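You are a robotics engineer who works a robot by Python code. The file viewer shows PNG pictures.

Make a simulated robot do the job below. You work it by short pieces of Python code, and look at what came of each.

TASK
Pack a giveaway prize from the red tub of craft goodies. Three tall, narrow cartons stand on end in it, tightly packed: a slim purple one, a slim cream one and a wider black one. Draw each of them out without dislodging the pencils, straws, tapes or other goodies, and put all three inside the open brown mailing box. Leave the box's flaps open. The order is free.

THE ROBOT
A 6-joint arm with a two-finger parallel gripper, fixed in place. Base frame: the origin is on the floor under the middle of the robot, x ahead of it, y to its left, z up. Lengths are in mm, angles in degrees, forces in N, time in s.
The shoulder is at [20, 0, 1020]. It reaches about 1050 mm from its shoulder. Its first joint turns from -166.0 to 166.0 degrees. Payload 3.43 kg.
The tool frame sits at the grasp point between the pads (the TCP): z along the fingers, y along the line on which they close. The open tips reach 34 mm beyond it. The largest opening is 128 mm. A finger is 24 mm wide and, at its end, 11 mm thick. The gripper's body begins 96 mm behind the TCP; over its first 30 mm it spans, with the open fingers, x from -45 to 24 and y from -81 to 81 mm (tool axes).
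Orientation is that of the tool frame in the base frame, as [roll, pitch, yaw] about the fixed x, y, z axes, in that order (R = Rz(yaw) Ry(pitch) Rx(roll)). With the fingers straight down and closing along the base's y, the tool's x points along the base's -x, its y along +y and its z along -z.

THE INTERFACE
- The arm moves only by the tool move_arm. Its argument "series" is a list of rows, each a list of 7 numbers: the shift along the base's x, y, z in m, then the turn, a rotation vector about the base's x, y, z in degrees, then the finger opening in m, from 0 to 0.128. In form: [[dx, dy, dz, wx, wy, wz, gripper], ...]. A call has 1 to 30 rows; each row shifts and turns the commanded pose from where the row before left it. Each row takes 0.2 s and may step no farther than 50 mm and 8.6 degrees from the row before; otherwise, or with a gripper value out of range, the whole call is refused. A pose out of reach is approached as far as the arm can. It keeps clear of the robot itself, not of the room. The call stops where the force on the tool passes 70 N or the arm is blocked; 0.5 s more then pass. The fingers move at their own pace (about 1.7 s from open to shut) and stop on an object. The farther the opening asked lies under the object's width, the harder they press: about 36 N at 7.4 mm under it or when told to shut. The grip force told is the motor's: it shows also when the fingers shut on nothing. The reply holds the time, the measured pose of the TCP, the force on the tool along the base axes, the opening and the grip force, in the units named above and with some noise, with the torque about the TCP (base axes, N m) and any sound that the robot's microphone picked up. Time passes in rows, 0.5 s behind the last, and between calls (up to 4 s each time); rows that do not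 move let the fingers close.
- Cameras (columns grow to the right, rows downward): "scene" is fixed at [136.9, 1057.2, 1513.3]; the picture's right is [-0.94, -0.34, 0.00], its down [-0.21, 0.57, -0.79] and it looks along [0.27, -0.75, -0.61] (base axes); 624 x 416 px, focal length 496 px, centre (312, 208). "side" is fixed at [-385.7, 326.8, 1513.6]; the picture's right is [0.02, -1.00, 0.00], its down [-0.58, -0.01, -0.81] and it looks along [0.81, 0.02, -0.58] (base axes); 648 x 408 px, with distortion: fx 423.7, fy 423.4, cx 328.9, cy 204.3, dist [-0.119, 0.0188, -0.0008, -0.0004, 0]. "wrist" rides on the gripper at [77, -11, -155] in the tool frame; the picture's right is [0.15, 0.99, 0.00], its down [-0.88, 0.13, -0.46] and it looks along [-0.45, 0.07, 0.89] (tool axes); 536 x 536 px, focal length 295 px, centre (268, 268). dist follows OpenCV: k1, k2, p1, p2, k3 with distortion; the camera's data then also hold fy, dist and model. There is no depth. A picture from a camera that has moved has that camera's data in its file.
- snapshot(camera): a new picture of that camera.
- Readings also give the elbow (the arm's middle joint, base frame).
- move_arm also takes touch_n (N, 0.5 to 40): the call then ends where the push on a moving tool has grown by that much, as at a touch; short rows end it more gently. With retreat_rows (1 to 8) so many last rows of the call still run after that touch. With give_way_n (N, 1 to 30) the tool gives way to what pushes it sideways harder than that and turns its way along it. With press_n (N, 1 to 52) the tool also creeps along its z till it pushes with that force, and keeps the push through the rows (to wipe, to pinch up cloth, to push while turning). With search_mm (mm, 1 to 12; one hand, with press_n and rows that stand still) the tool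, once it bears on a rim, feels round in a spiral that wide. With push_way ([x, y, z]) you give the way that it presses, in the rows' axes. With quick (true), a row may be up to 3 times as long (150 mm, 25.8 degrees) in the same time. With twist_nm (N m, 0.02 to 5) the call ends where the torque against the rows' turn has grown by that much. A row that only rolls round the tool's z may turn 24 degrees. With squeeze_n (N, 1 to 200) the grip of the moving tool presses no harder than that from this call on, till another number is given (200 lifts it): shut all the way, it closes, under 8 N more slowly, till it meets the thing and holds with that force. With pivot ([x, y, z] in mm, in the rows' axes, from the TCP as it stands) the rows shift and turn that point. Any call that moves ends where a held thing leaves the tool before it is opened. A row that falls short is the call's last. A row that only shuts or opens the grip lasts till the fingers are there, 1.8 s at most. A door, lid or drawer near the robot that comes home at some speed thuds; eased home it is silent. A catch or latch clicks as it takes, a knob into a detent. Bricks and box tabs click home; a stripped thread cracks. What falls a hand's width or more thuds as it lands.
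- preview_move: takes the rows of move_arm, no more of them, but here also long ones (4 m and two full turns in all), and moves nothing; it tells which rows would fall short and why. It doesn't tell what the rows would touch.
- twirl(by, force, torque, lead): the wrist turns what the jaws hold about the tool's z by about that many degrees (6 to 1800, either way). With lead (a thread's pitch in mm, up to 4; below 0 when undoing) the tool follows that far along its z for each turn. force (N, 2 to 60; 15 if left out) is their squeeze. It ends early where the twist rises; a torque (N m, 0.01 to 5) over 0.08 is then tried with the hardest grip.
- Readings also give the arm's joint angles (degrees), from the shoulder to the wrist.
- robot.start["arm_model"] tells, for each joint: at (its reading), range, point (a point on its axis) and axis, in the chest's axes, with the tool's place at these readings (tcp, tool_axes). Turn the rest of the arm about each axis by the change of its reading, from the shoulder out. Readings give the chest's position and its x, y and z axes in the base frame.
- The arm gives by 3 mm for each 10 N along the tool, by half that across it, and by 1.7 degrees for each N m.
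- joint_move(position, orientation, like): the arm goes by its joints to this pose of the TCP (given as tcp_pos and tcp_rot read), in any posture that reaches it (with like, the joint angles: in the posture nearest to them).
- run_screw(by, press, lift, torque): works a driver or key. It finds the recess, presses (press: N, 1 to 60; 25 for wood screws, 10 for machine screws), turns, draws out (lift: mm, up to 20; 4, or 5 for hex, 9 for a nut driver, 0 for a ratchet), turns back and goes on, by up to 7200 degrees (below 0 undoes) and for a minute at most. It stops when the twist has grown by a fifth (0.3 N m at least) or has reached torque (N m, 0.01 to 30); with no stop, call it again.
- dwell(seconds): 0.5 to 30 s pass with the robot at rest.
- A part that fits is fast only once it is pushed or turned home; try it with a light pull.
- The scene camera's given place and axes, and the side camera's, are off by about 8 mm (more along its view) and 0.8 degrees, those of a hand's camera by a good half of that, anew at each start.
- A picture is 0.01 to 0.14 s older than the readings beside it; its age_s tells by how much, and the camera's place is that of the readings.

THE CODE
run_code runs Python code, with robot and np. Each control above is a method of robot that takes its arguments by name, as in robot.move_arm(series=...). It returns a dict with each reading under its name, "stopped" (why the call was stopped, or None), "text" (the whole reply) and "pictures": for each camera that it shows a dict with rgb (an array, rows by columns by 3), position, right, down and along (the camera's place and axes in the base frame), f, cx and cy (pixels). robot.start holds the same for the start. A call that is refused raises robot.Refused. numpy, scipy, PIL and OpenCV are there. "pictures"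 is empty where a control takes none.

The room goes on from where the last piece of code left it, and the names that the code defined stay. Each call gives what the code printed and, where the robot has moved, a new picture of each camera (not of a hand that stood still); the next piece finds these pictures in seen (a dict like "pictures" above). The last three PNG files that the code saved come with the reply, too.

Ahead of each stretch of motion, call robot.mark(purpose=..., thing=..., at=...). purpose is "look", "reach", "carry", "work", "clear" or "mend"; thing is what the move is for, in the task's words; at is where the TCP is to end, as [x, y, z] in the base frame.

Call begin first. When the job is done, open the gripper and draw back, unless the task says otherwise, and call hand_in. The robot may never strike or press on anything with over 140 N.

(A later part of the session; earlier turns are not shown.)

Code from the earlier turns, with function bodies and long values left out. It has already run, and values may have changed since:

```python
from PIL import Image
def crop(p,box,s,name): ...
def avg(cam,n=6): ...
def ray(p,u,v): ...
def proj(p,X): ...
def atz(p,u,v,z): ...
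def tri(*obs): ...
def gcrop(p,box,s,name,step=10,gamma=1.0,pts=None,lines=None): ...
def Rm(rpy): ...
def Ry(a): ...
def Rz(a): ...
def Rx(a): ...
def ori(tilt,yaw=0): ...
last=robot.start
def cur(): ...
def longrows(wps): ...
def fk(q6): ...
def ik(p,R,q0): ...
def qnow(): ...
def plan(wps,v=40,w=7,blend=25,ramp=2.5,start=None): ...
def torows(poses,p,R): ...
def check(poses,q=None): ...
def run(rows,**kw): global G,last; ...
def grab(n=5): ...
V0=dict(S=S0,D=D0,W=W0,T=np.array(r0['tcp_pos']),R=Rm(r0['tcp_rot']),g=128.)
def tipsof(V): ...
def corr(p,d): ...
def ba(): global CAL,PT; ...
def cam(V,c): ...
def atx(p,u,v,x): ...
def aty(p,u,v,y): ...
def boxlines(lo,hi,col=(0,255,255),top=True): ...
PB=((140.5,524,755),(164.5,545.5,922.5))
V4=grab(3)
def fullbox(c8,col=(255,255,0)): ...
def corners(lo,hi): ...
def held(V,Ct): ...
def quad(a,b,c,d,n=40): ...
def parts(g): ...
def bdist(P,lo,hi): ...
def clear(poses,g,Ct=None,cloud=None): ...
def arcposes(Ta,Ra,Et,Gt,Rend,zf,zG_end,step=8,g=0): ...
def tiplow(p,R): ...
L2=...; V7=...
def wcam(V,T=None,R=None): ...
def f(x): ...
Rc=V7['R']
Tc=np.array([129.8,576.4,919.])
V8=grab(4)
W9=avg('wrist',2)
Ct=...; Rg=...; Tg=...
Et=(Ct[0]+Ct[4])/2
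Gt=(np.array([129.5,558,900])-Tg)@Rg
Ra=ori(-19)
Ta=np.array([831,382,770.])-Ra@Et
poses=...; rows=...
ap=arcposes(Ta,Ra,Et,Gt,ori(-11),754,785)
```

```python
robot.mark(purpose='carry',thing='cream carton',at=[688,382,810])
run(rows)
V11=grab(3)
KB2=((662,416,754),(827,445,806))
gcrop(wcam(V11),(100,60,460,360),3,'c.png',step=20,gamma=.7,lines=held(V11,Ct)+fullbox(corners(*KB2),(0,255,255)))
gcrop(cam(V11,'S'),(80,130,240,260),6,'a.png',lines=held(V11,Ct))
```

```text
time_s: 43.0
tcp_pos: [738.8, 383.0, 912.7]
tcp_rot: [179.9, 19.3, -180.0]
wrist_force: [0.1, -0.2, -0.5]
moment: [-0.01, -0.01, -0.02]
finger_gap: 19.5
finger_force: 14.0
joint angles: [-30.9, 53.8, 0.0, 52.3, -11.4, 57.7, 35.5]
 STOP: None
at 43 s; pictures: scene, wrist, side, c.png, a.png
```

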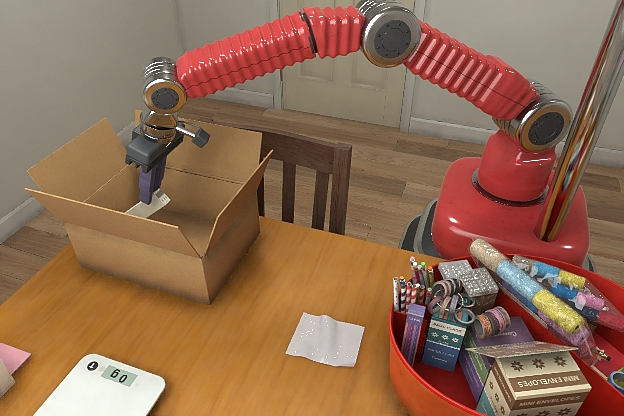

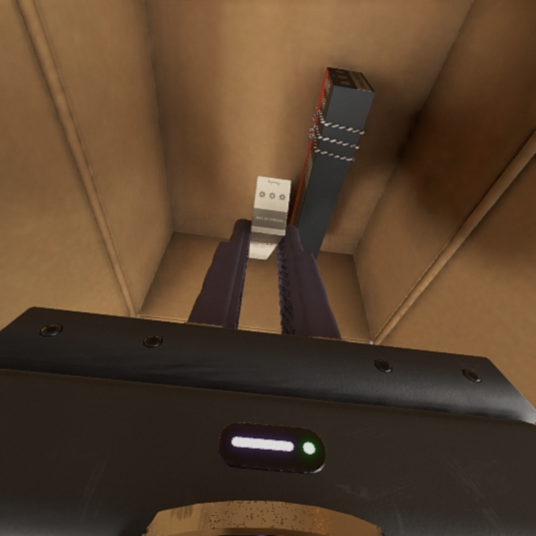

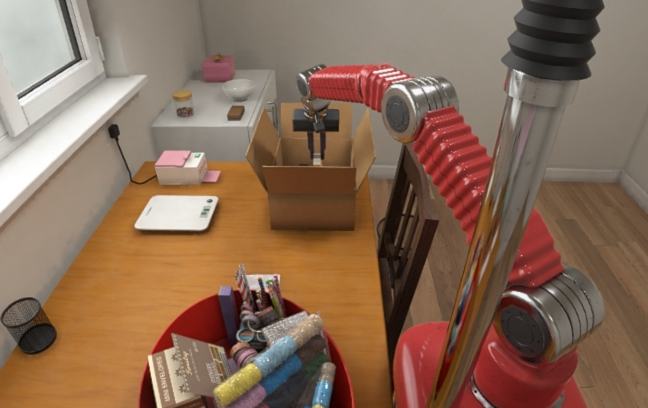

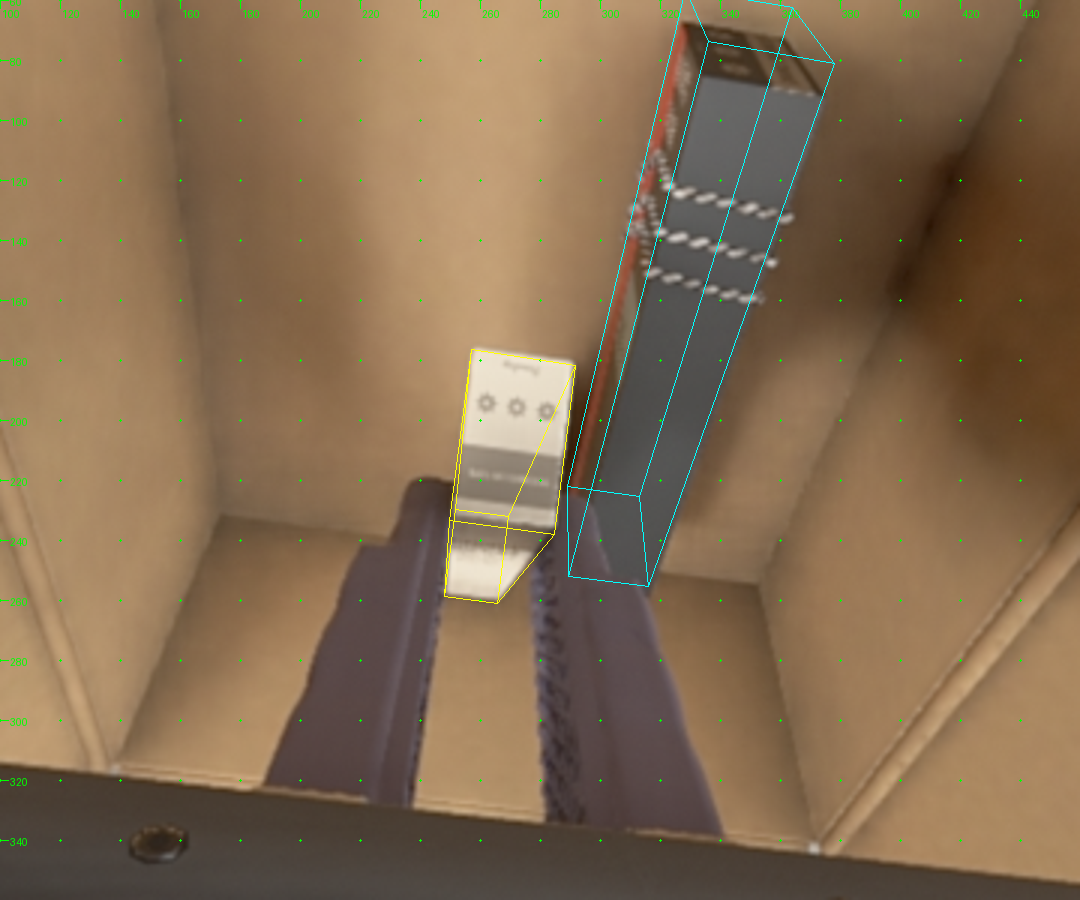

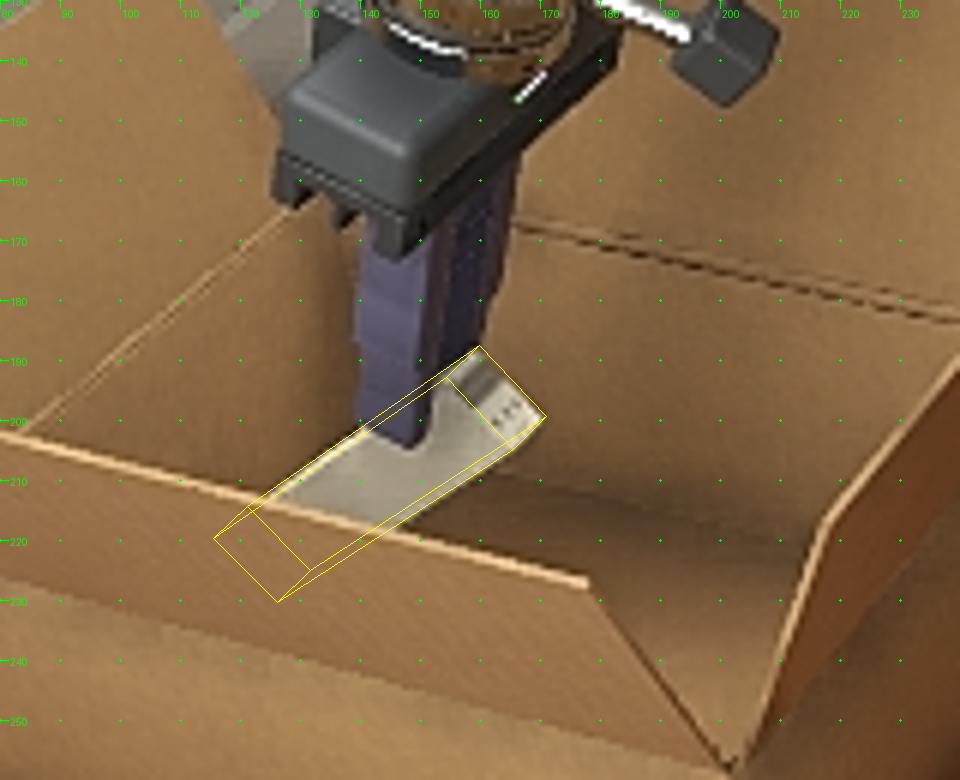

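```python
ap=arcposes(Ta,Ra,Et,Gt,ori(-11),754,785,step=7)
run(torows(ap,Ta,Ra))
V12=grab(3)
gcrop(wcam(V12),(160,140,420,350),4,'c.png',step=20,gamma=.6,lines=fullbox(corners((663,372.5,754),(831,392.5,788)),(0,255,255)))
```

```text
time_s: 47.4
tcp_pos: [689.2, 382.4, 813.0]
tcp_rot: [179.8, 11.7, -179.9]
wrist_force: [0.4, 0.2, 4.3]
moment: [0.04, -0.18, -0.01]
finger_gap: 19.6
finger_force: 14.1
joint angles: [-31.6, 55.7, 0.0, 62.0, -7.5, 52.5, 35.6]
 STOP: None
at 47 s; pictures: scene, wrist, side, c.png
```

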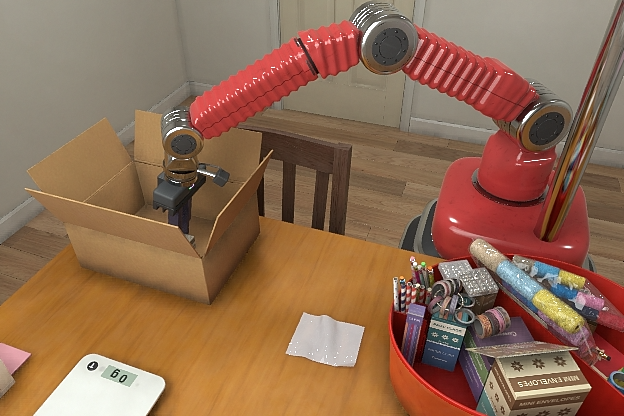

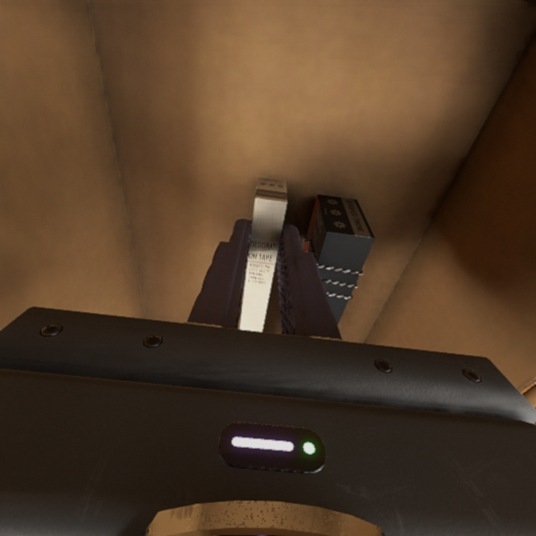

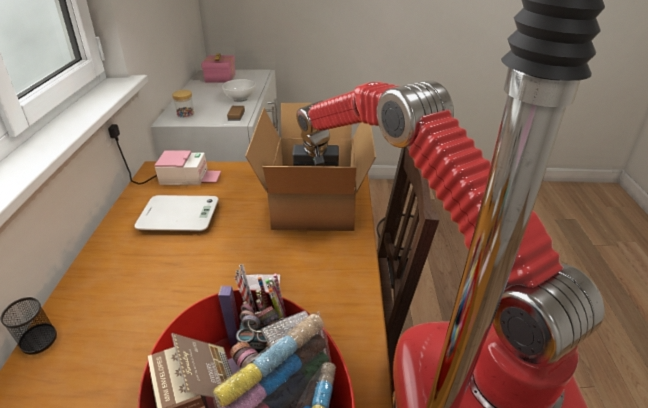

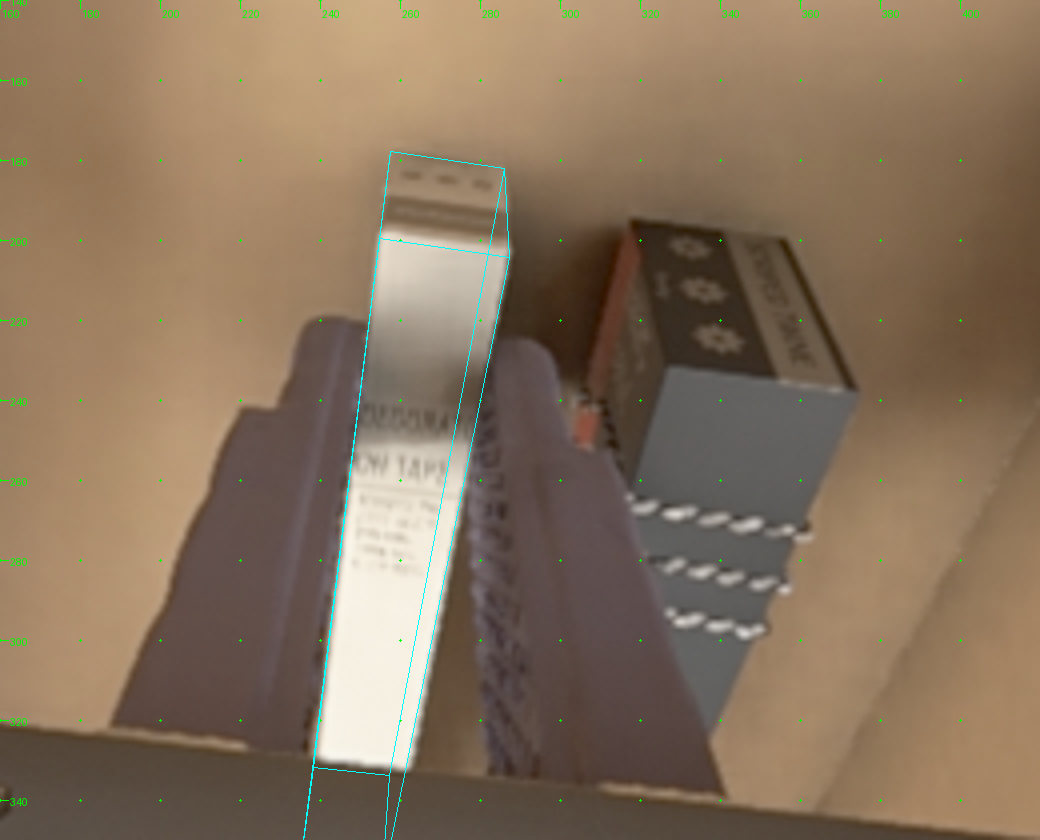

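```python
Rp=ori(31,90);tipp=np.array([152.3,537.3,897.]);Tp=tipp-34*Rp[:,2];prep=Tp+np.array([0,22,56]);print(Tp)
Tn=np.array([688.6,382.3,811.3]);Rn=ori(-11.2)
rows,poses=plan([(Tn+[0,0,45],ori(-11),30,18),((665,385,980),ori(-13),42),((610,405,1065),ori(-12,8),42),((400,495,1075),ori(10,48),42),((195,572,1020),ori(28,86),42),(prep,Rp,42,25)],v=42,w=7.5,ramp=3,start=(Tn,Rn,30))
e=check(poses);clear(poses,42)
if e<.5:
    robot.mark(purpose='clear',thing='cream carton',at=Tn.tolist())
    run([[0,0,0,0,0,0,0.030]])
    if last['finger_gap']>26:
        robot.mark(purpose='reach',thing='purple carton',at=Tp.tolist())
        run(rows)
        V13=grab()
        L3=boxlines(*PB)
        gcrop(wcam(V13),(170,120,370,320),5,'c.png',pts=proj(wcam(V13),tipsof(V13)),lines=L3)
        gcrop(cam(V13,'D'),(160,240,270,350),8,'a.png',pts=proj(cam(V13,'D'),tipsof(V13)),lines=L3)
        print(prep)
```

```text
[152.3 554.8 926.1]
n 25 err 0.0 min [-79.4  34.1  56.2  -7.4  53.6 -10.9] max [-31.6  56.   62.4  -0.1 106.6  35.5]
{'fing': (44.7, 11), 'body': (46.7, 0), 'cam': (27.3, 0), 'wrist': (77.9, 0)}
time_s: 49.0
tcp_pos: [688.8, 382.1, 812.8]
tcp_rot: [179.8, 11.6, -179.9]
wrist_force: [0.3, -0.4, 0.6]
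mean force: [-0.17, -0.04, 0.34]
moment: [0.05, 0.03, 0.01]
finger_gap: 29.5
finger_force: 0.1
joint angles: [-31.6, 55.8, 0.0, 61.8, -7.4, 52.6, 35.5]
 STOP: None
time_s: 54.6
tcp_pos: [152.5, 575.0, 980.8]
tcp_rot: [179.9, -30.9, -90.0]
wrist_force: [-0.1, 0.0, 0.2]
moment: [0.03, -0.01, 0.0]
finger_gap: 41.8
finger_force: 0.1
joint angles: [-79.3, 47.0, 0.0, 57.9, -5.6, 105.5, -10.7]
 STOP: None
[152.3 576.8 982.1]
at 55 s; pictures: scene, wrist, side, c.png, a.png
```

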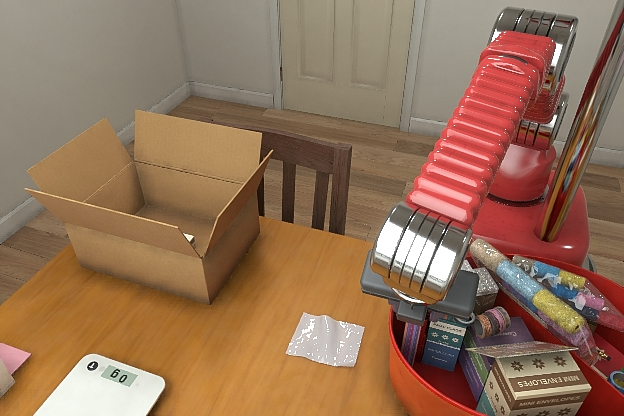

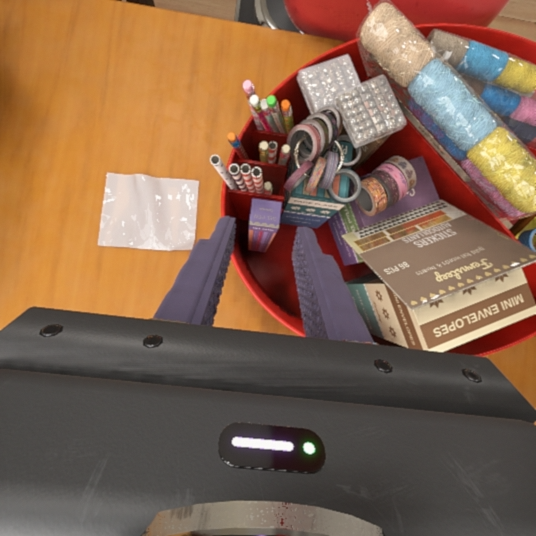

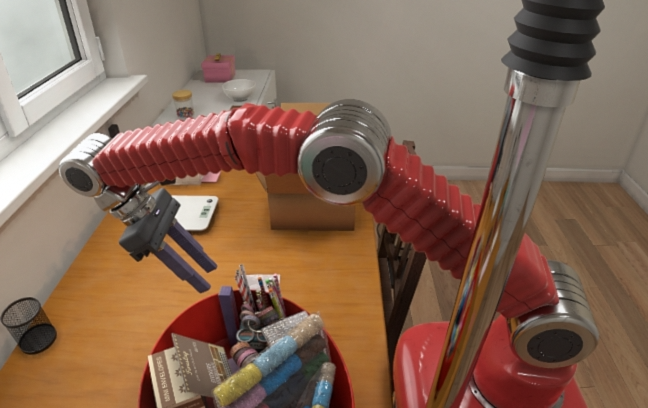

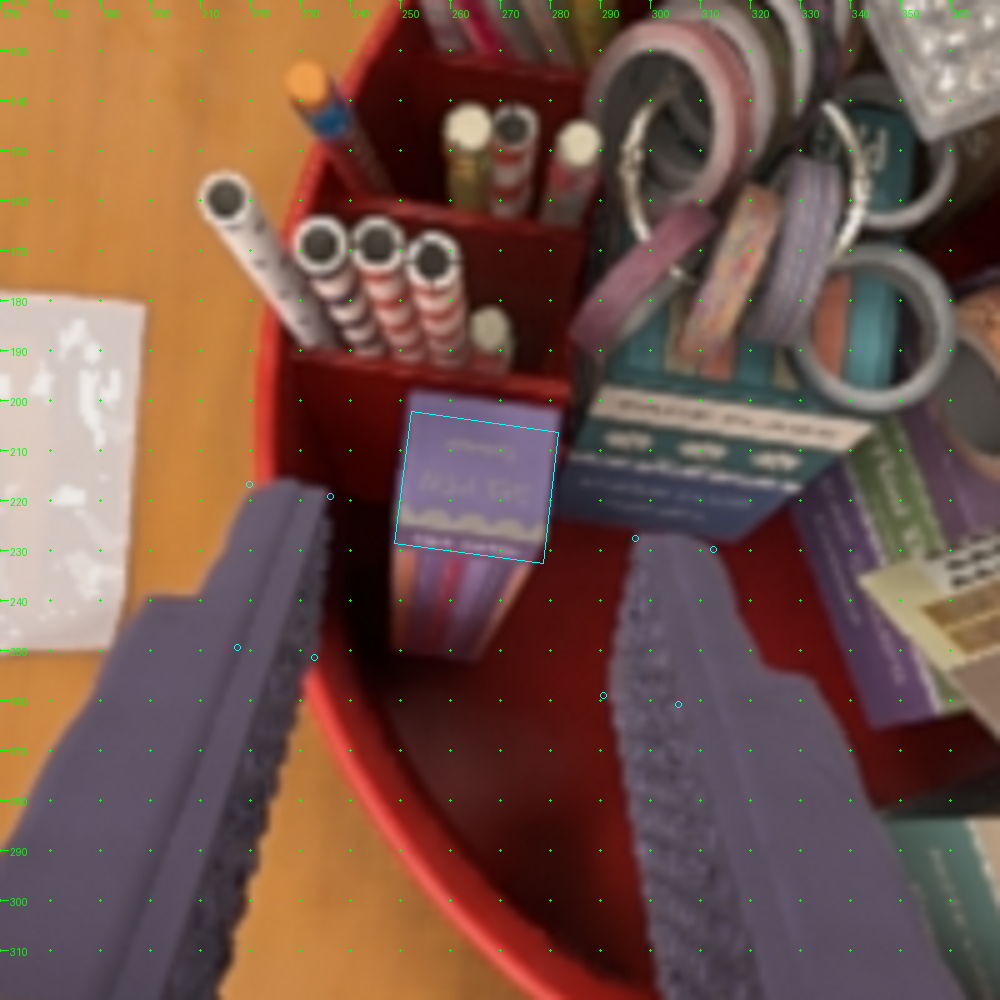

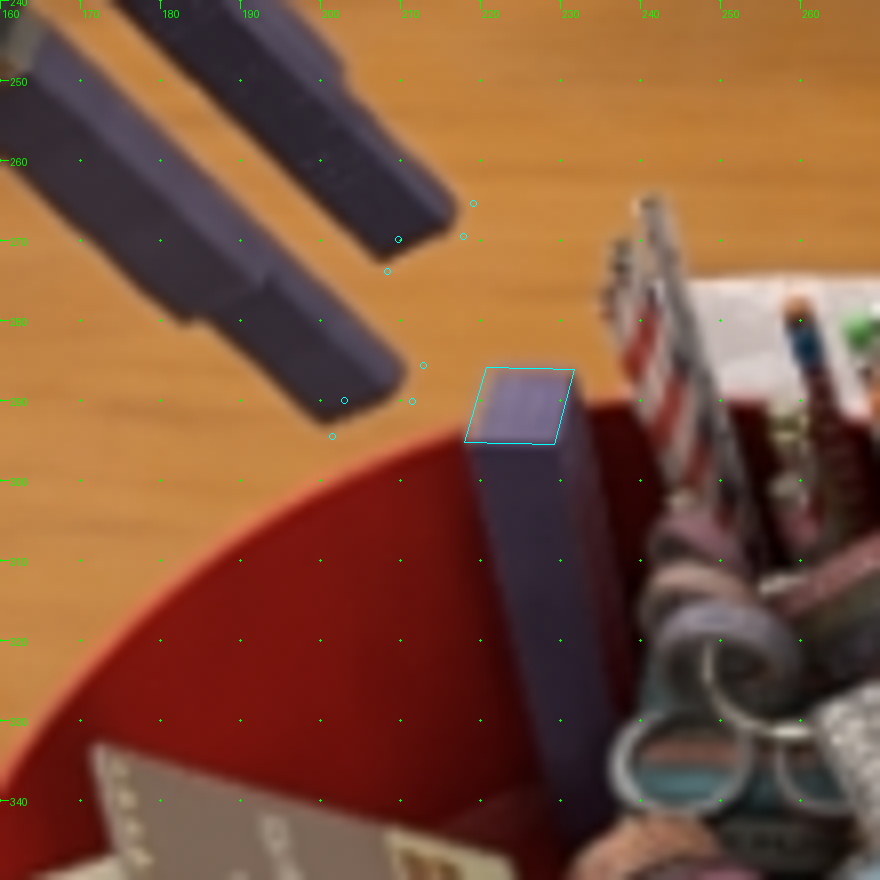

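```python
print(tri((wcam(V13),228,189.5),(wcam(V7),207.5,166),(cam(V0,'S'),393,311.5)))
for z in (865,880): print([atz(wcam(V13),u,v,z) for u,v in [(224.5,195),(224.5,212),(235,254),(245,274)]],[atz(cam(V0,'D'),u,v,z) for u,v in [(235,290.5),(215,294),(200,300)]])
print([atz(wcam(V13),u,v,948) for u,v in [(215,160),(234.5,169),(245.5,168.5),(256.7,171.7)]])
print('body',atx(cam(V4,'D'),140,151,95+96*.643-24*.766),atx(cam(V4,'D'),231,153,95+96*.643-24*.766))
```

```text
(array([191.7, 497.6, 861.1]), [1.0, 1.1, 0.2])
[array([193.5, 504. , 865. ]), array([191.2, 521. , 865. ]), array([175.6, 561.1, 865. ]), array([163.4, 579.4, 865. ])] [array([206.8, 533.8, 865. ]), array([195.9, 573.7, 865. ]), array([178.5, 601. , 865. ])]
[array([191.8, 508.5, 880. ]), array([189.7, 524.6, 880. ]), array([174.9, 562.7, 880. ]), array([163.3, 580. , 880. ])] [array([193. , 529.1, 880. ]), array([182.3, 568. , 880. ]), array([165.3, 594.7, 880. ])]
[array([194.3, 504.7, 948. ]), array([179.7, 509.2, 948. ]), array([172. , 507.6, 948. ]), array([163.8, 508.7, 948. ])]
body [ 138.3  613.8 1229.1] [ 138.3  478.2 1225.2]
at 55 s; pictures: none, as the robot has not moved
```

```python
tipp=np.array([152.3,535.5,903.]);Tp=tipp-34*Rp[:,2];print(Tp)
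rows,poses=plan([(Tp+[0,10,22],Rp,36),(Tp,Rp,36)],v=11,ramp=2,start=(np.array([152.2,577.3,981.8]),Rp,42))
robot.mark(purpose='reach',thing='purple carton',at=Tp.tolist())
run(rows)
W14=avg('wrist',2);gcrop(W14,(170,150,370,340),4,'b.png')
if last['stopped'] is None and np.linalg.norm(last['wrist_force'])<2.5:
    run([[0,0,0,0,0,0,0.0]],squeeze_n=15)
V14=grab(3)
gcrop(wcam(V14),(170,150,370,340),4,'c.png',lines=L3)
gcrop(cam(V14,'D'),(170,255,270,350),8,'a.png',lines=L3)
```

```text
[152.3 553.  932.1]
time_s: 56.5
tcp_pos: [152.8, 551.7, 931.6]
tcp_rot: [179.8, -31.1, -90.0]
wrist_force: [-0.2, 0.3, -0.9]
moment: [0.04, -0.02, 0.01]
finger_gap: 37.7
finger_force: 0.1
joint angles: [-78.9, 45.0, 0.0, 68.7, -5.6, 96.7, -10.2]
 STOP: None
time_s: 57.9
tcp_pos: [152.3, 551.6, 931.5]
tcp_rot: [179.8, -31.1, -89.9]
wrist_force: [0.4, -0.7, -0.2]
mean force: [-0.22, -0.1, -0.09]
moment: [-0.04, -0.01, -0.01]
finger_gap: 23.8
finger_force: 12.9
joint angles: [-78.9, 45.0, 0.0, 68.8, -5.5, 96.7, -10.2]
 STOP: None
at 58 s; pictures: scene, wrist, side, b.png, c.png, a.png
```

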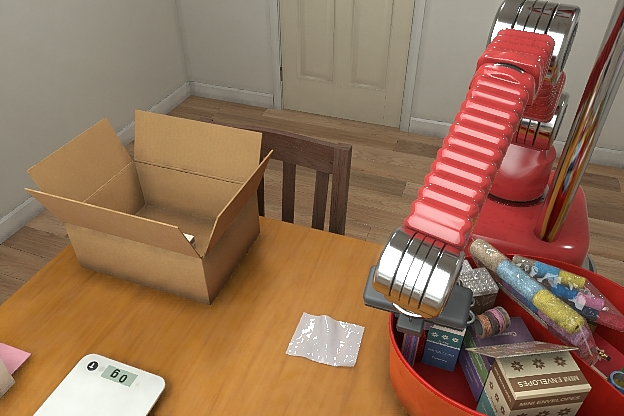

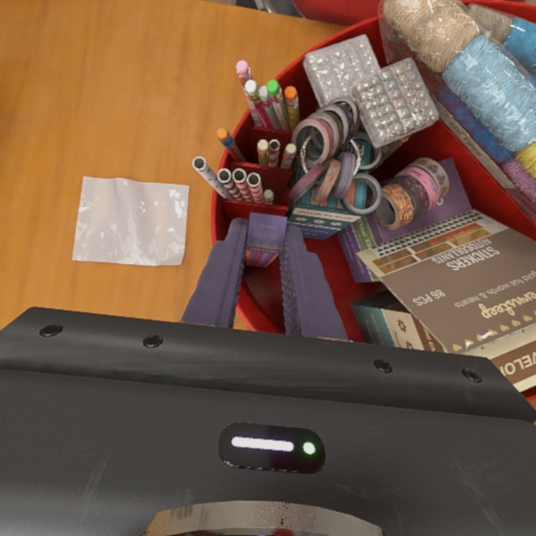

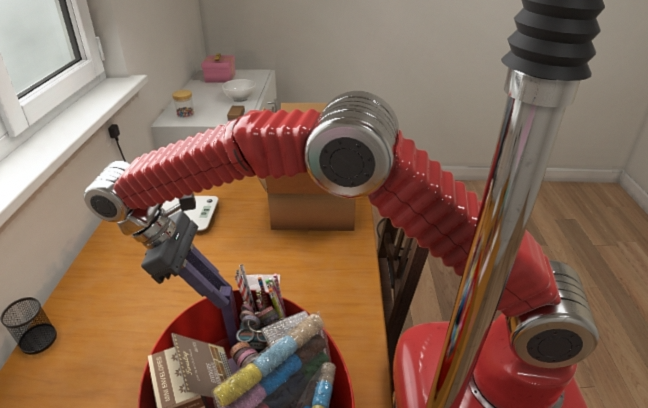

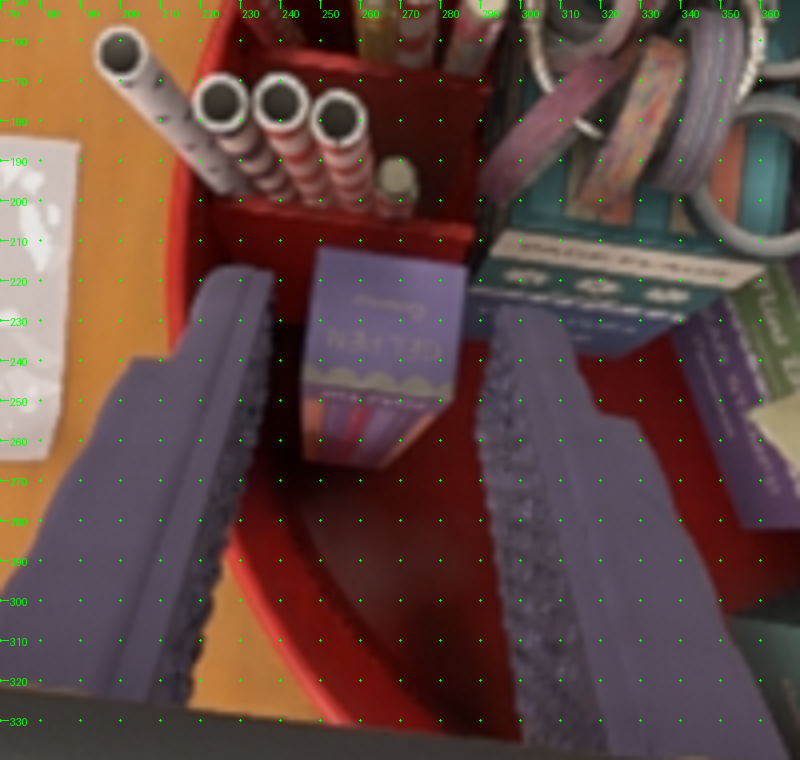

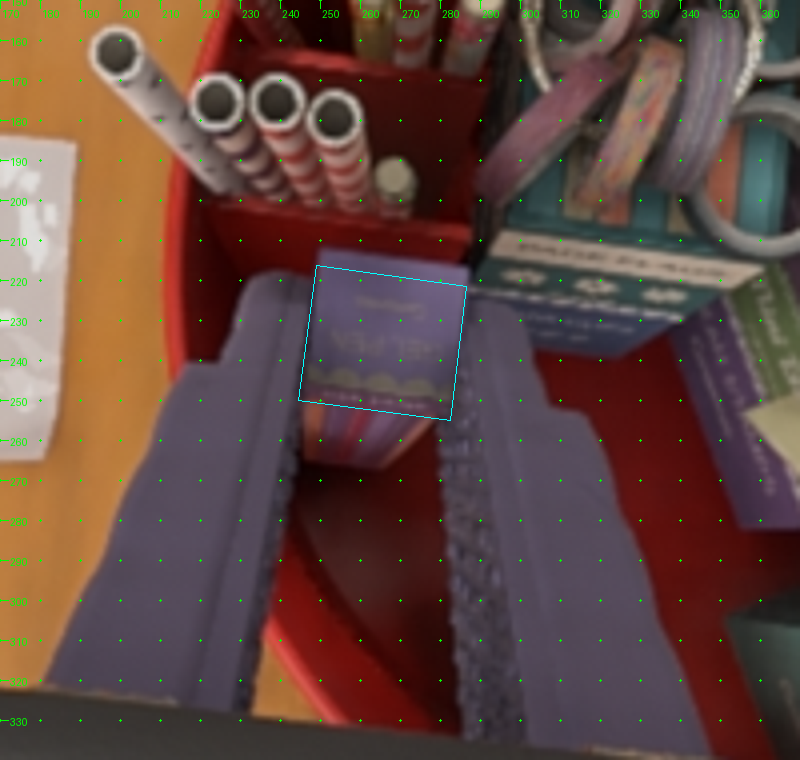

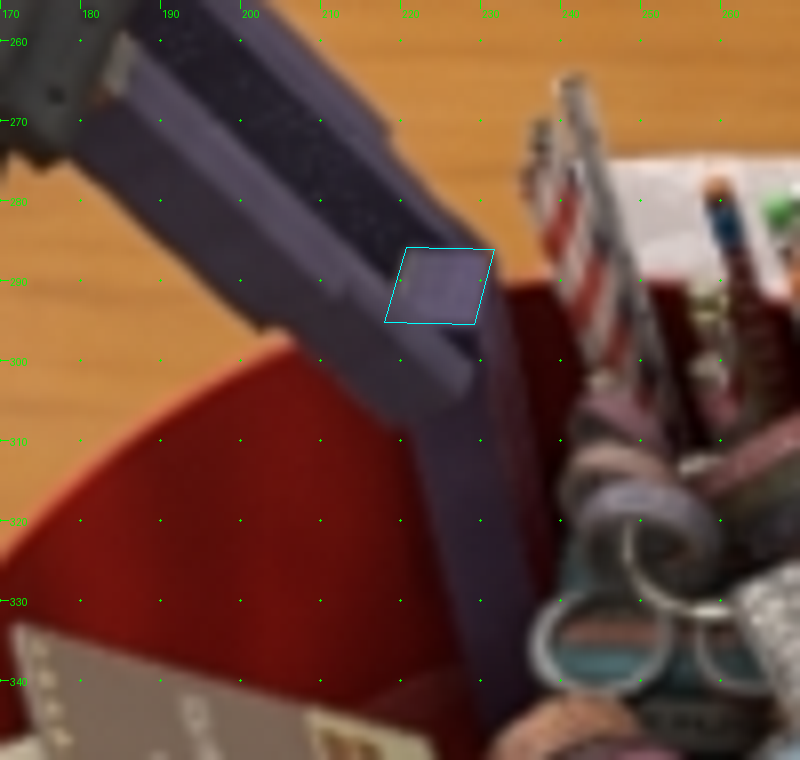

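```python
Tg=np.array([152.4,553.3,932.]);Rg=Rp
Pt=(corners((140.5,524,755),(164.3,545,922.5))-Tg)@Rg
rows,poses=plan([(Tg+[-1,1,20],Rg,0,10),(Tg+[-3,4,135],ori(30,90),0,20),(Tg+[-2,7,175],ori(26,90),0,25),(Tg+[2,10,212],ori(21,90),0,25)],ramp=2,start=(Tg,Rg,0))
if check(poses)<.5:
    robot.mark(purpose='carry',thing='purple carton',at=poses[-1][0].tolist())
    run(rows)
    V15=grab(3)
    gcrop(cam(V15,'D'),(130,160,300,350),5,'b.png',lines=held(V15,Pt))
    gcrop(cam(V15,'S'),(360,180,520,380),5,'a.png',lines=held(V15,Pt))
Et=(Pt[0]+Pt[4])/2;Gt=(np.array([152.4,537.7,912])-Tg)@Rg
Ra=ori(-19);E0=np.array([836,335.,755.5]);Ta=E0+[0,0,16]-Ra@Et
ap=arcposes(Ta,Ra,Et,Gt,ori(-9),755.5,772.5,step=7)
RX=Rx(-7.5)
def rolled(p,R,g=0): return (E0+RX@(p-E0),RX@R,g)
ap=[rolled(p,R) for p,R,g in ap];Ta2,Ra2,_=rolled(Ta,Ra)
check(ap,np.array([-30,55,55,-10,55,35.]));clear(ap,33);pe,Re,_=ap[-1]
print(pe,np.array([pe+Re@np.array([sx*12,sy*27.5,34]) for sx in(-1,1) for sy in(-1,1)]),pe+Re@np.array([0,27.5,5]))
rows,poses=plan([((280,525,1180),ori(6,58),0),((440,420,1180),ori(-12,18),0),((560,378,1125),Rx(-4)@ori(-19,3),0),((660,364,1025),Ra2,0),(Ta2+[-3,3,35],Ra2,0,32),(Ta2,Ra2,0,22)],v=40,w=7.5,ramp=3)
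check(poses);clear(poses,24,Pt);print(Ta2,(Ta2+Pt@Ra2.T).max(0))
```

```text
n 13 err 0.0 min [-79.2  36.3  50.4  -5.7  97.3 -12.7] max [-78.3  45.1  68.1  -4.5 113.8 -10.2]
time_s: 61.1
tcp_pos: [154.7, 562.0, 1143.3]
tcp_rot: [179.8, -21.4, -89.9]
wrist_force: [-0.8, -0.7, -0.5]
moment: [-0.02, -0.02, -0.01]
finger_gap: 23.7
finger_force: 13.8
joint angles: [-78.3, 36.4, 0.0, 50.4, -4.6, 114.1, -12.9]
 STOP: None
n 20 err 0.0 min [-32.   51.4  58.2 -19.   56.7  37.3] max [-31.   56.3  64.2 -13.1  59.1  39.4]
{'fing': (29.7, 19), 'body': (17.0, 19), 'cam': (16.8, 19), 'wrist': (53.6, 19)}
[678.4 340.5 797.5] [[695.6 309.1 769.6]
 [695.6 363.7 762.5]
 [671.9 308.6 765.9]
 [671.9 363.2 758.7]] [679.2 367.1 789. ]
n 26 err 0.0 min [-77.7  16.5  50.9 -18.8  59.5 -12.2] max [-32.   51.3  75.   -0.2 113.6  39.7]
{'fing': (48.4, 25), 'body': (69.1, 25), 'cam': (69.7, 25), 'wrist': (102.6, 25), 'held': (21.5, 25)}
[719.2 354.9 906.4] [849.5 365.  895.6]
at 61 s; pictures: scene, wrist, side, b.png, a.png
```

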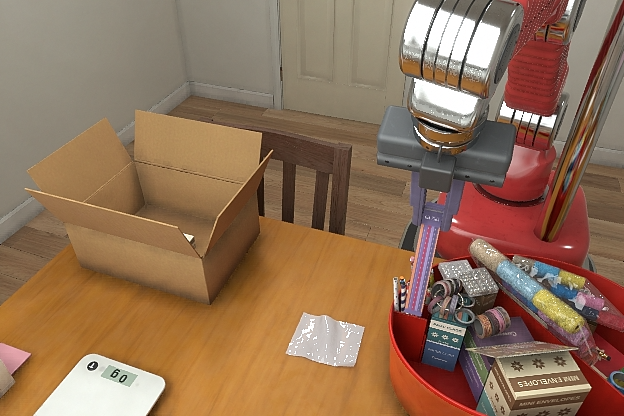

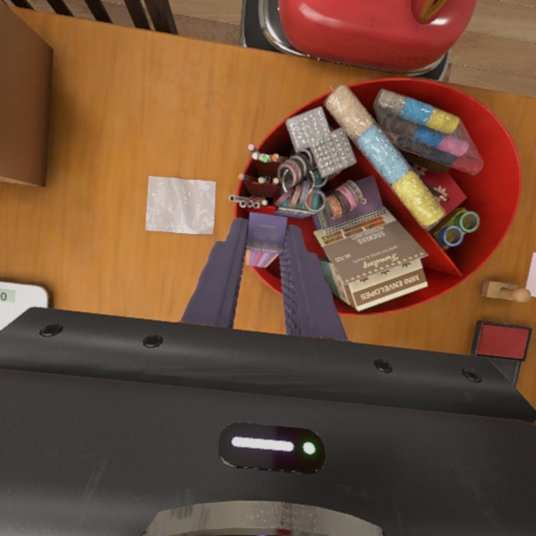

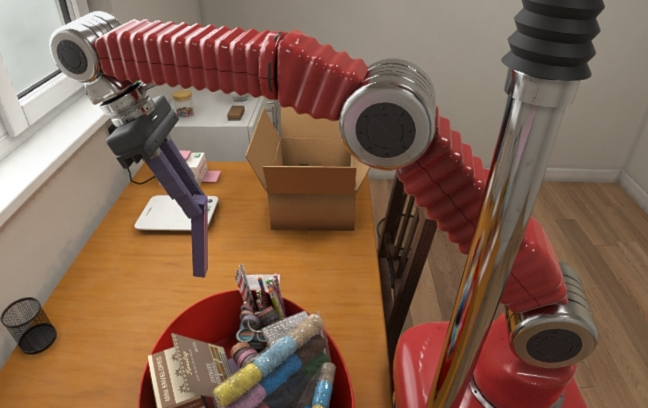

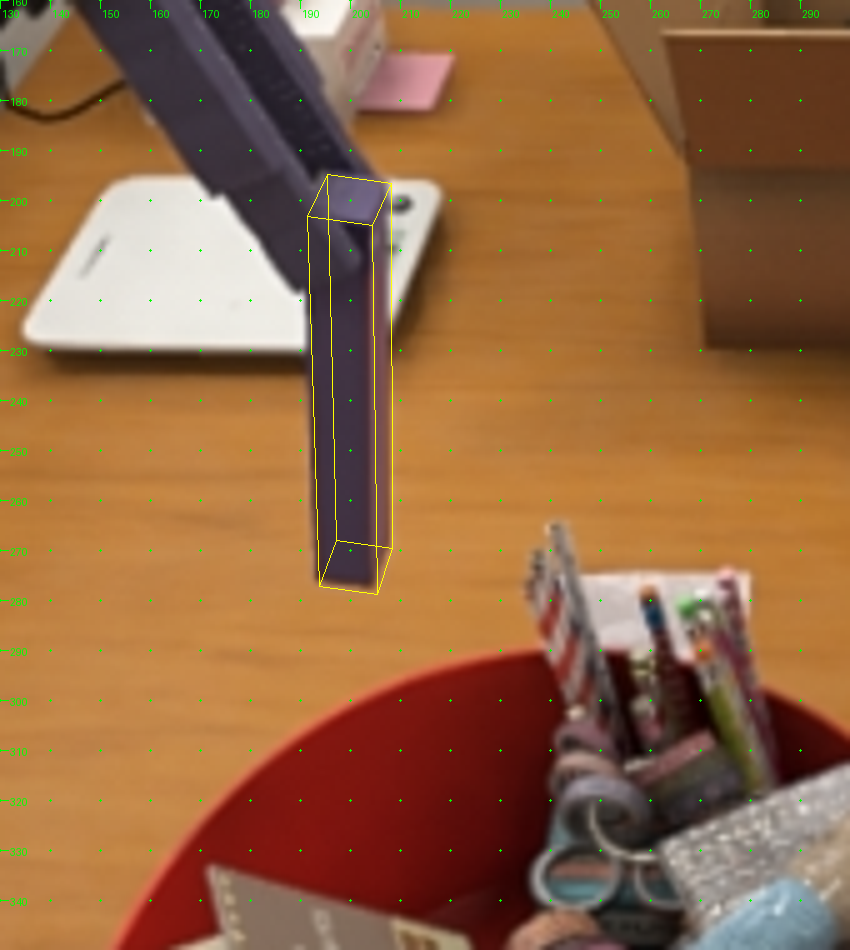

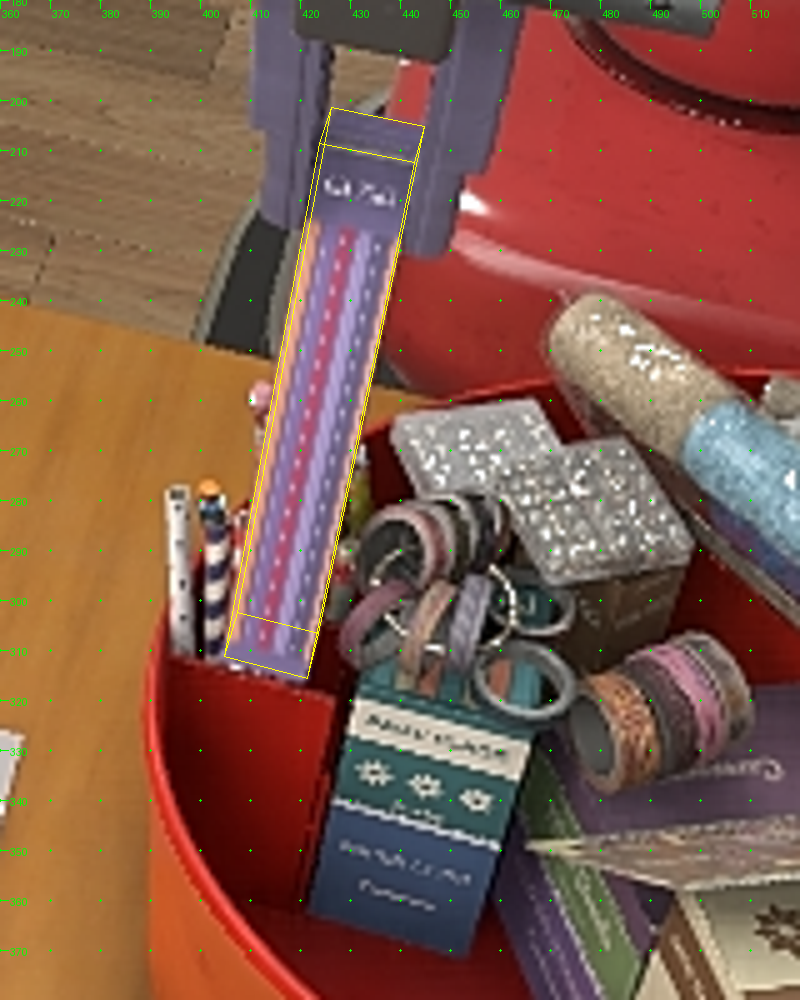

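```python
E0=np.array([837,333.,755.5]);Ta=E0+[0,0,16]-Ra@Et
ap=[rolled(p,R) for p,R,g in arcposes(Ta,Ra,Et,Gt,ori(-9),755.5,772.5,step=7)];Ta2,Ra2,_=rolled(Ta,Ra)
rows,poses=plan([((280,530,1180),ori(6,58),0),((440,420,1180),ori(-12,18),0),((560,376,1125),Rx(-4)@ori(-19,3),0),((660,362,1025),Ra2,0),(Ta2+[-3,3,35],Ra2,0,32),(Ta2,Ra2,0,22)],v=40,w=7.5,ramp=3)
if check(poses)<.5:
    robot.mark(purpose='carry',thing='purple carton',at=ap[-1][0].tolist())
    run(rows);print(Ta2)
    V16=grab(3)
    CB2=((663,372.5,754),(831,392.5,788))
    gcrop(wcam(V16),(80,40,480,360),2.7,'c.png',step=20,gamma=.7,lines=held(V16,Pt)+fullbox(corners(*CB2),(0,255,255)))
```

```text
n 26 err 0.0 min [-77.8  16.6  50.9 -18.7  59.4 -12.2] max [-31.8  51.3  75.   -0.1 113.6  39.6]
time_s: 66.7
tcp_pos: [721.2, 352.6, 907.9]
tcp_rot: [-172.5, 19.1, -177.4]
wrist_force: [-1.0, 0.6, -0.6]
moment: [-0.01, 0.03, 0.01]
finger_gap: 23.7
finger_force: 13.2
joint angles: [-31.7, 50.7, 0.0, 59.0, -18.7, 58.5, 38.6]
 STOP: None
[720.2 352.9 906.4]
at 67 s; pictures: scene, wrist, side, c.png
```

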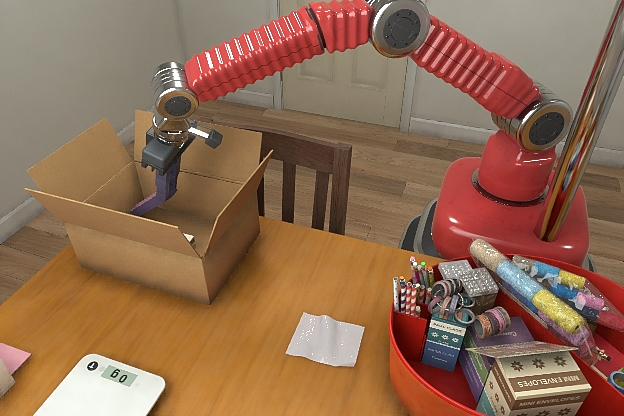

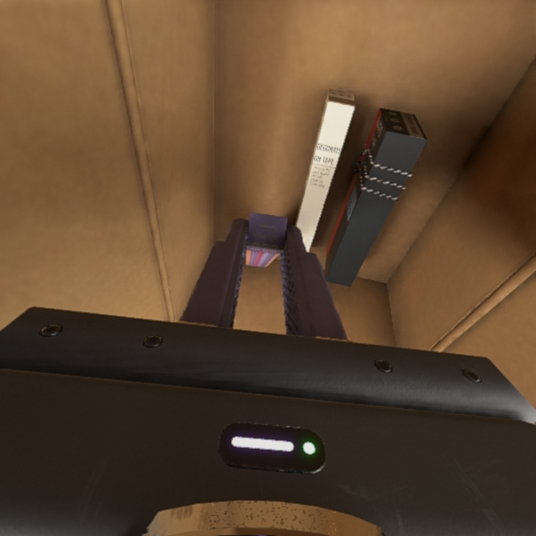

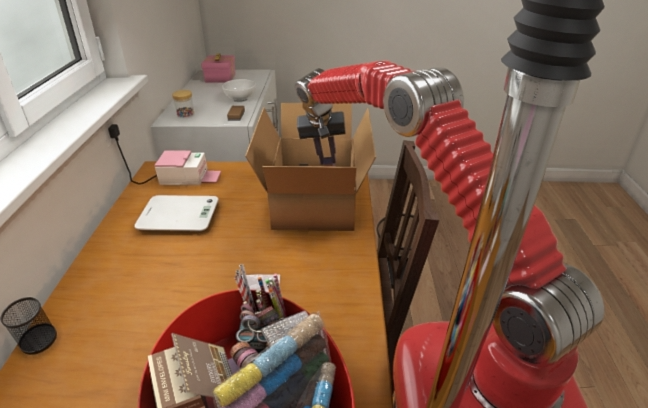

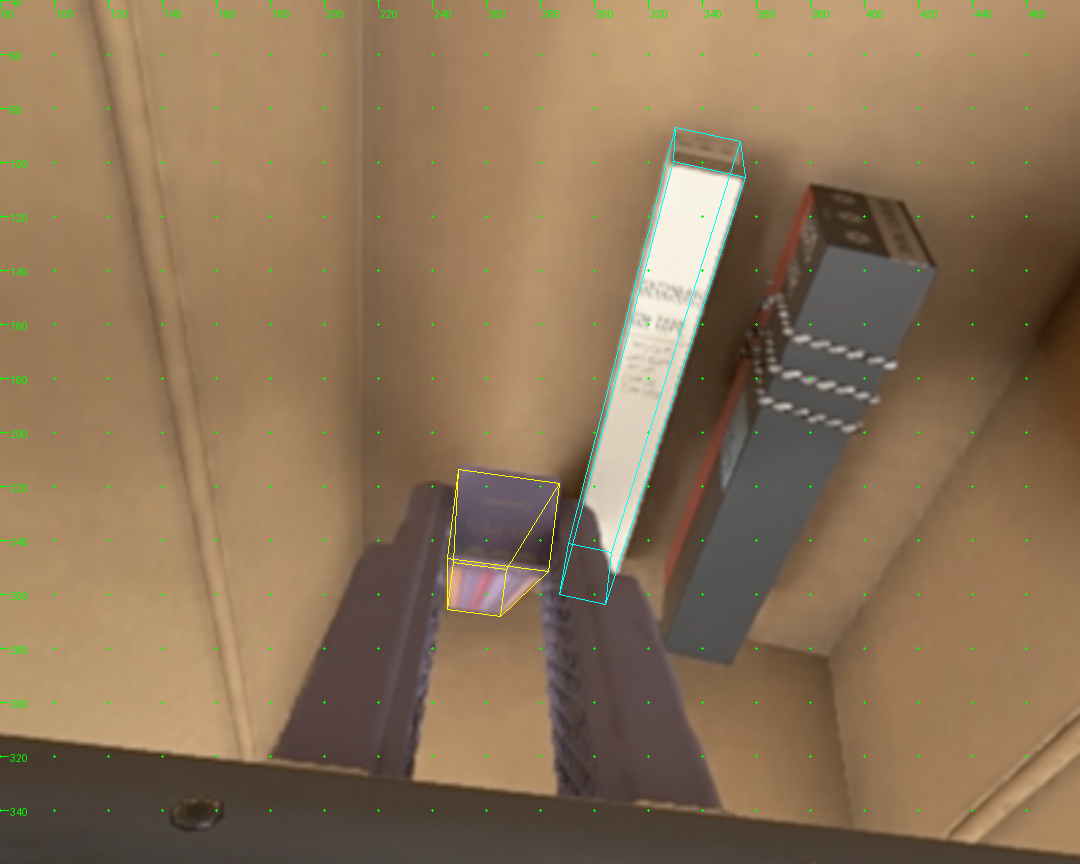

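```python
run(torows(ap,Ta2,Ra2));print(ap[-1][0])
V17=grab(3)
gcrop(wcam(V17),(160,140,420,350),4,'c.png',step=20,gamma=.6,lines=fullbox(corners((670,321,754),(837,345,775)),(0,255,255)))
```

```text
time_s: 71.0
tcp_pos: [678.5, 338.0, 796.7]
tcp_rot: [-172.3, 9.9, -178.7]
wrist_force: [-1.2, -1.1, 0.7]
moment: [0.0, -0.14, -0.02]
finger_gap: 24.0
finger_force: 13.9
joint angles: [-31.1, 55.7, 0.0, 64.6, -14.1, 55.8, 38.0]
 STOP: None
[679.4 338.5 797.5]
at 71 s; pictures: scene, wrist, side, c.png
```

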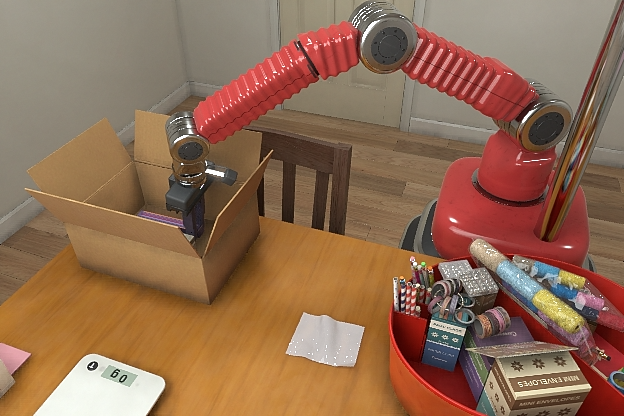

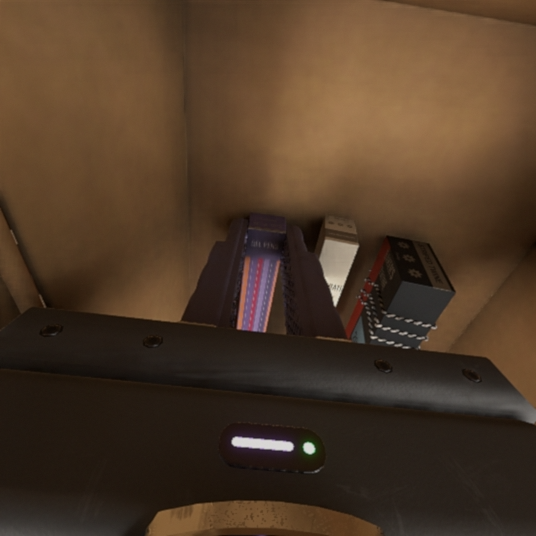

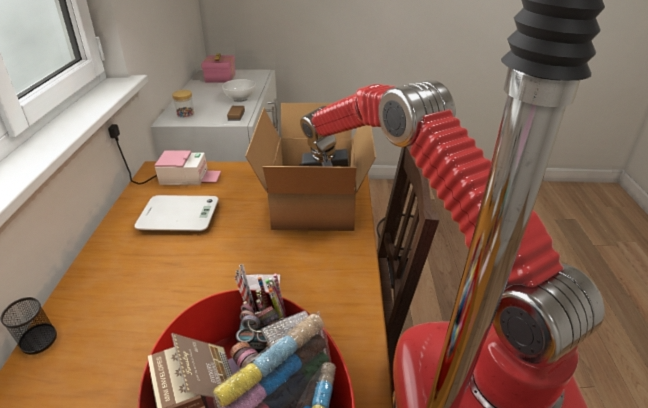

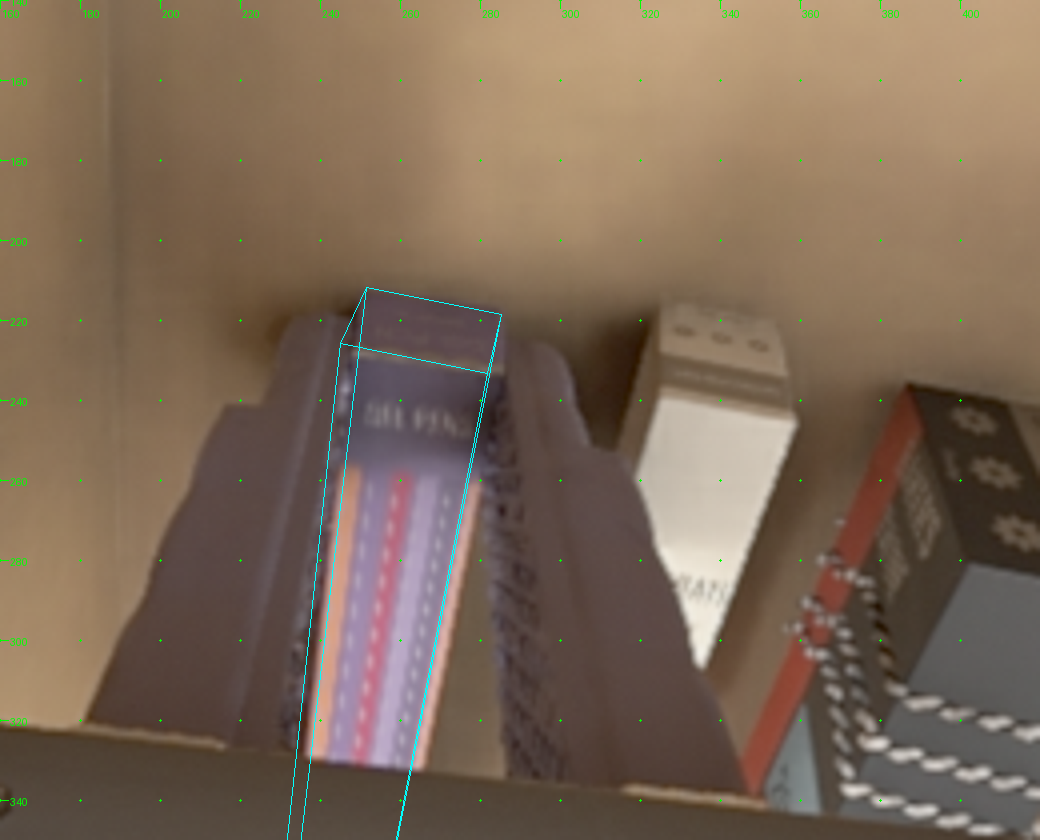

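```python
Tn,Rn,_=ap[-1];Tend=np.array([610,380,1110.])
rows,poses=plan([(Tn+[0,3,42],Rn,34,18),((668,372,970),Rx(-3)@ori(-11),80),(Tend,ori(-10),128)],v=36,ramp=3,start=(Tn,Rn,34))
e=check(poses);clear(poses[:4],40);clear(poses[4:],110)
if e<.5:
    robot.mark(purpose='clear',thing='purple carton',at=Tend.tolist())
    run([[0,0,0,0,0,0,0.034]])
    if last['finger_gap']>30:
        run(rows)
        V18=grab(4)
        a=np.hstack([V0['S']['rgb'][230:416,380:624],V18['S']['rgb'][230:416,380:624]])
        b=np.hstack([V0['D']['rgb'][250:408,125:369],V18['D']['rgb'][250:408,125:369]])
        Image.fromarray(np.vstack([a,b]).astype(np.uint8)).resize((1464,1032),Image.BICUBIC).save('a.png')
        Image.fromarray(np.hstack([V0['S']['rgb'][100:315,15:285],V18['S']['rgb'][100:315,15:285]]).astype(np.uint8)).resize((1350,537),Image.BICUBIC).save('b.png')
```

```text
n 14 err 0.0 min [-34.8  35.5  54.9 -13.1  57.4  35. ] max [-30.9  56.1  63.2  -5.7  81.5  37. ]
{'fing': (24.4, 0), 'body': (16.5, 0), 'cam': (18.8, 0), 'wrist': (53.1, 0)}
{'fing': (1.1, 0), 'body': (52.6, 0), 'cam': (43.7, 0), 'wrist': (88.4, 0)}
time_s: 71.8
tcp_pos: [679.6, 337.9, 797.3]
tcp_rot: [-172.7, 9.3, -178.6]
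wrist_force: [0.3, -0.2, 0.5]
mean force: [-0.16, -0.01, 0.52]
moment: [-0.02, -0.03, -0.01]
finger_gap: 33.6
finger_force: 0.1
joint angles: [-30.8, 56.0, 0.0, 63.8, -13.2, 56.5, 37.1]
 STOP: None
time_s: 75.0
tcp_pos: [610.1, 379.2, 1109.9]
tcp_rot: [-179.9, 10.7, -180.0]
wrist_force: [-0.8, 0.9, 0.1]
moment: [0.0, 0.01, -0.02]
finger_gap: 128.1
finger_force: 0.0
joint angles: [-34.9, 35.0, 0.0, 55.8, -6.2, 80.6, 35.4]
 STOP: None
at 75 s; pictures: scene, wrist, side, a.png, b.png
```

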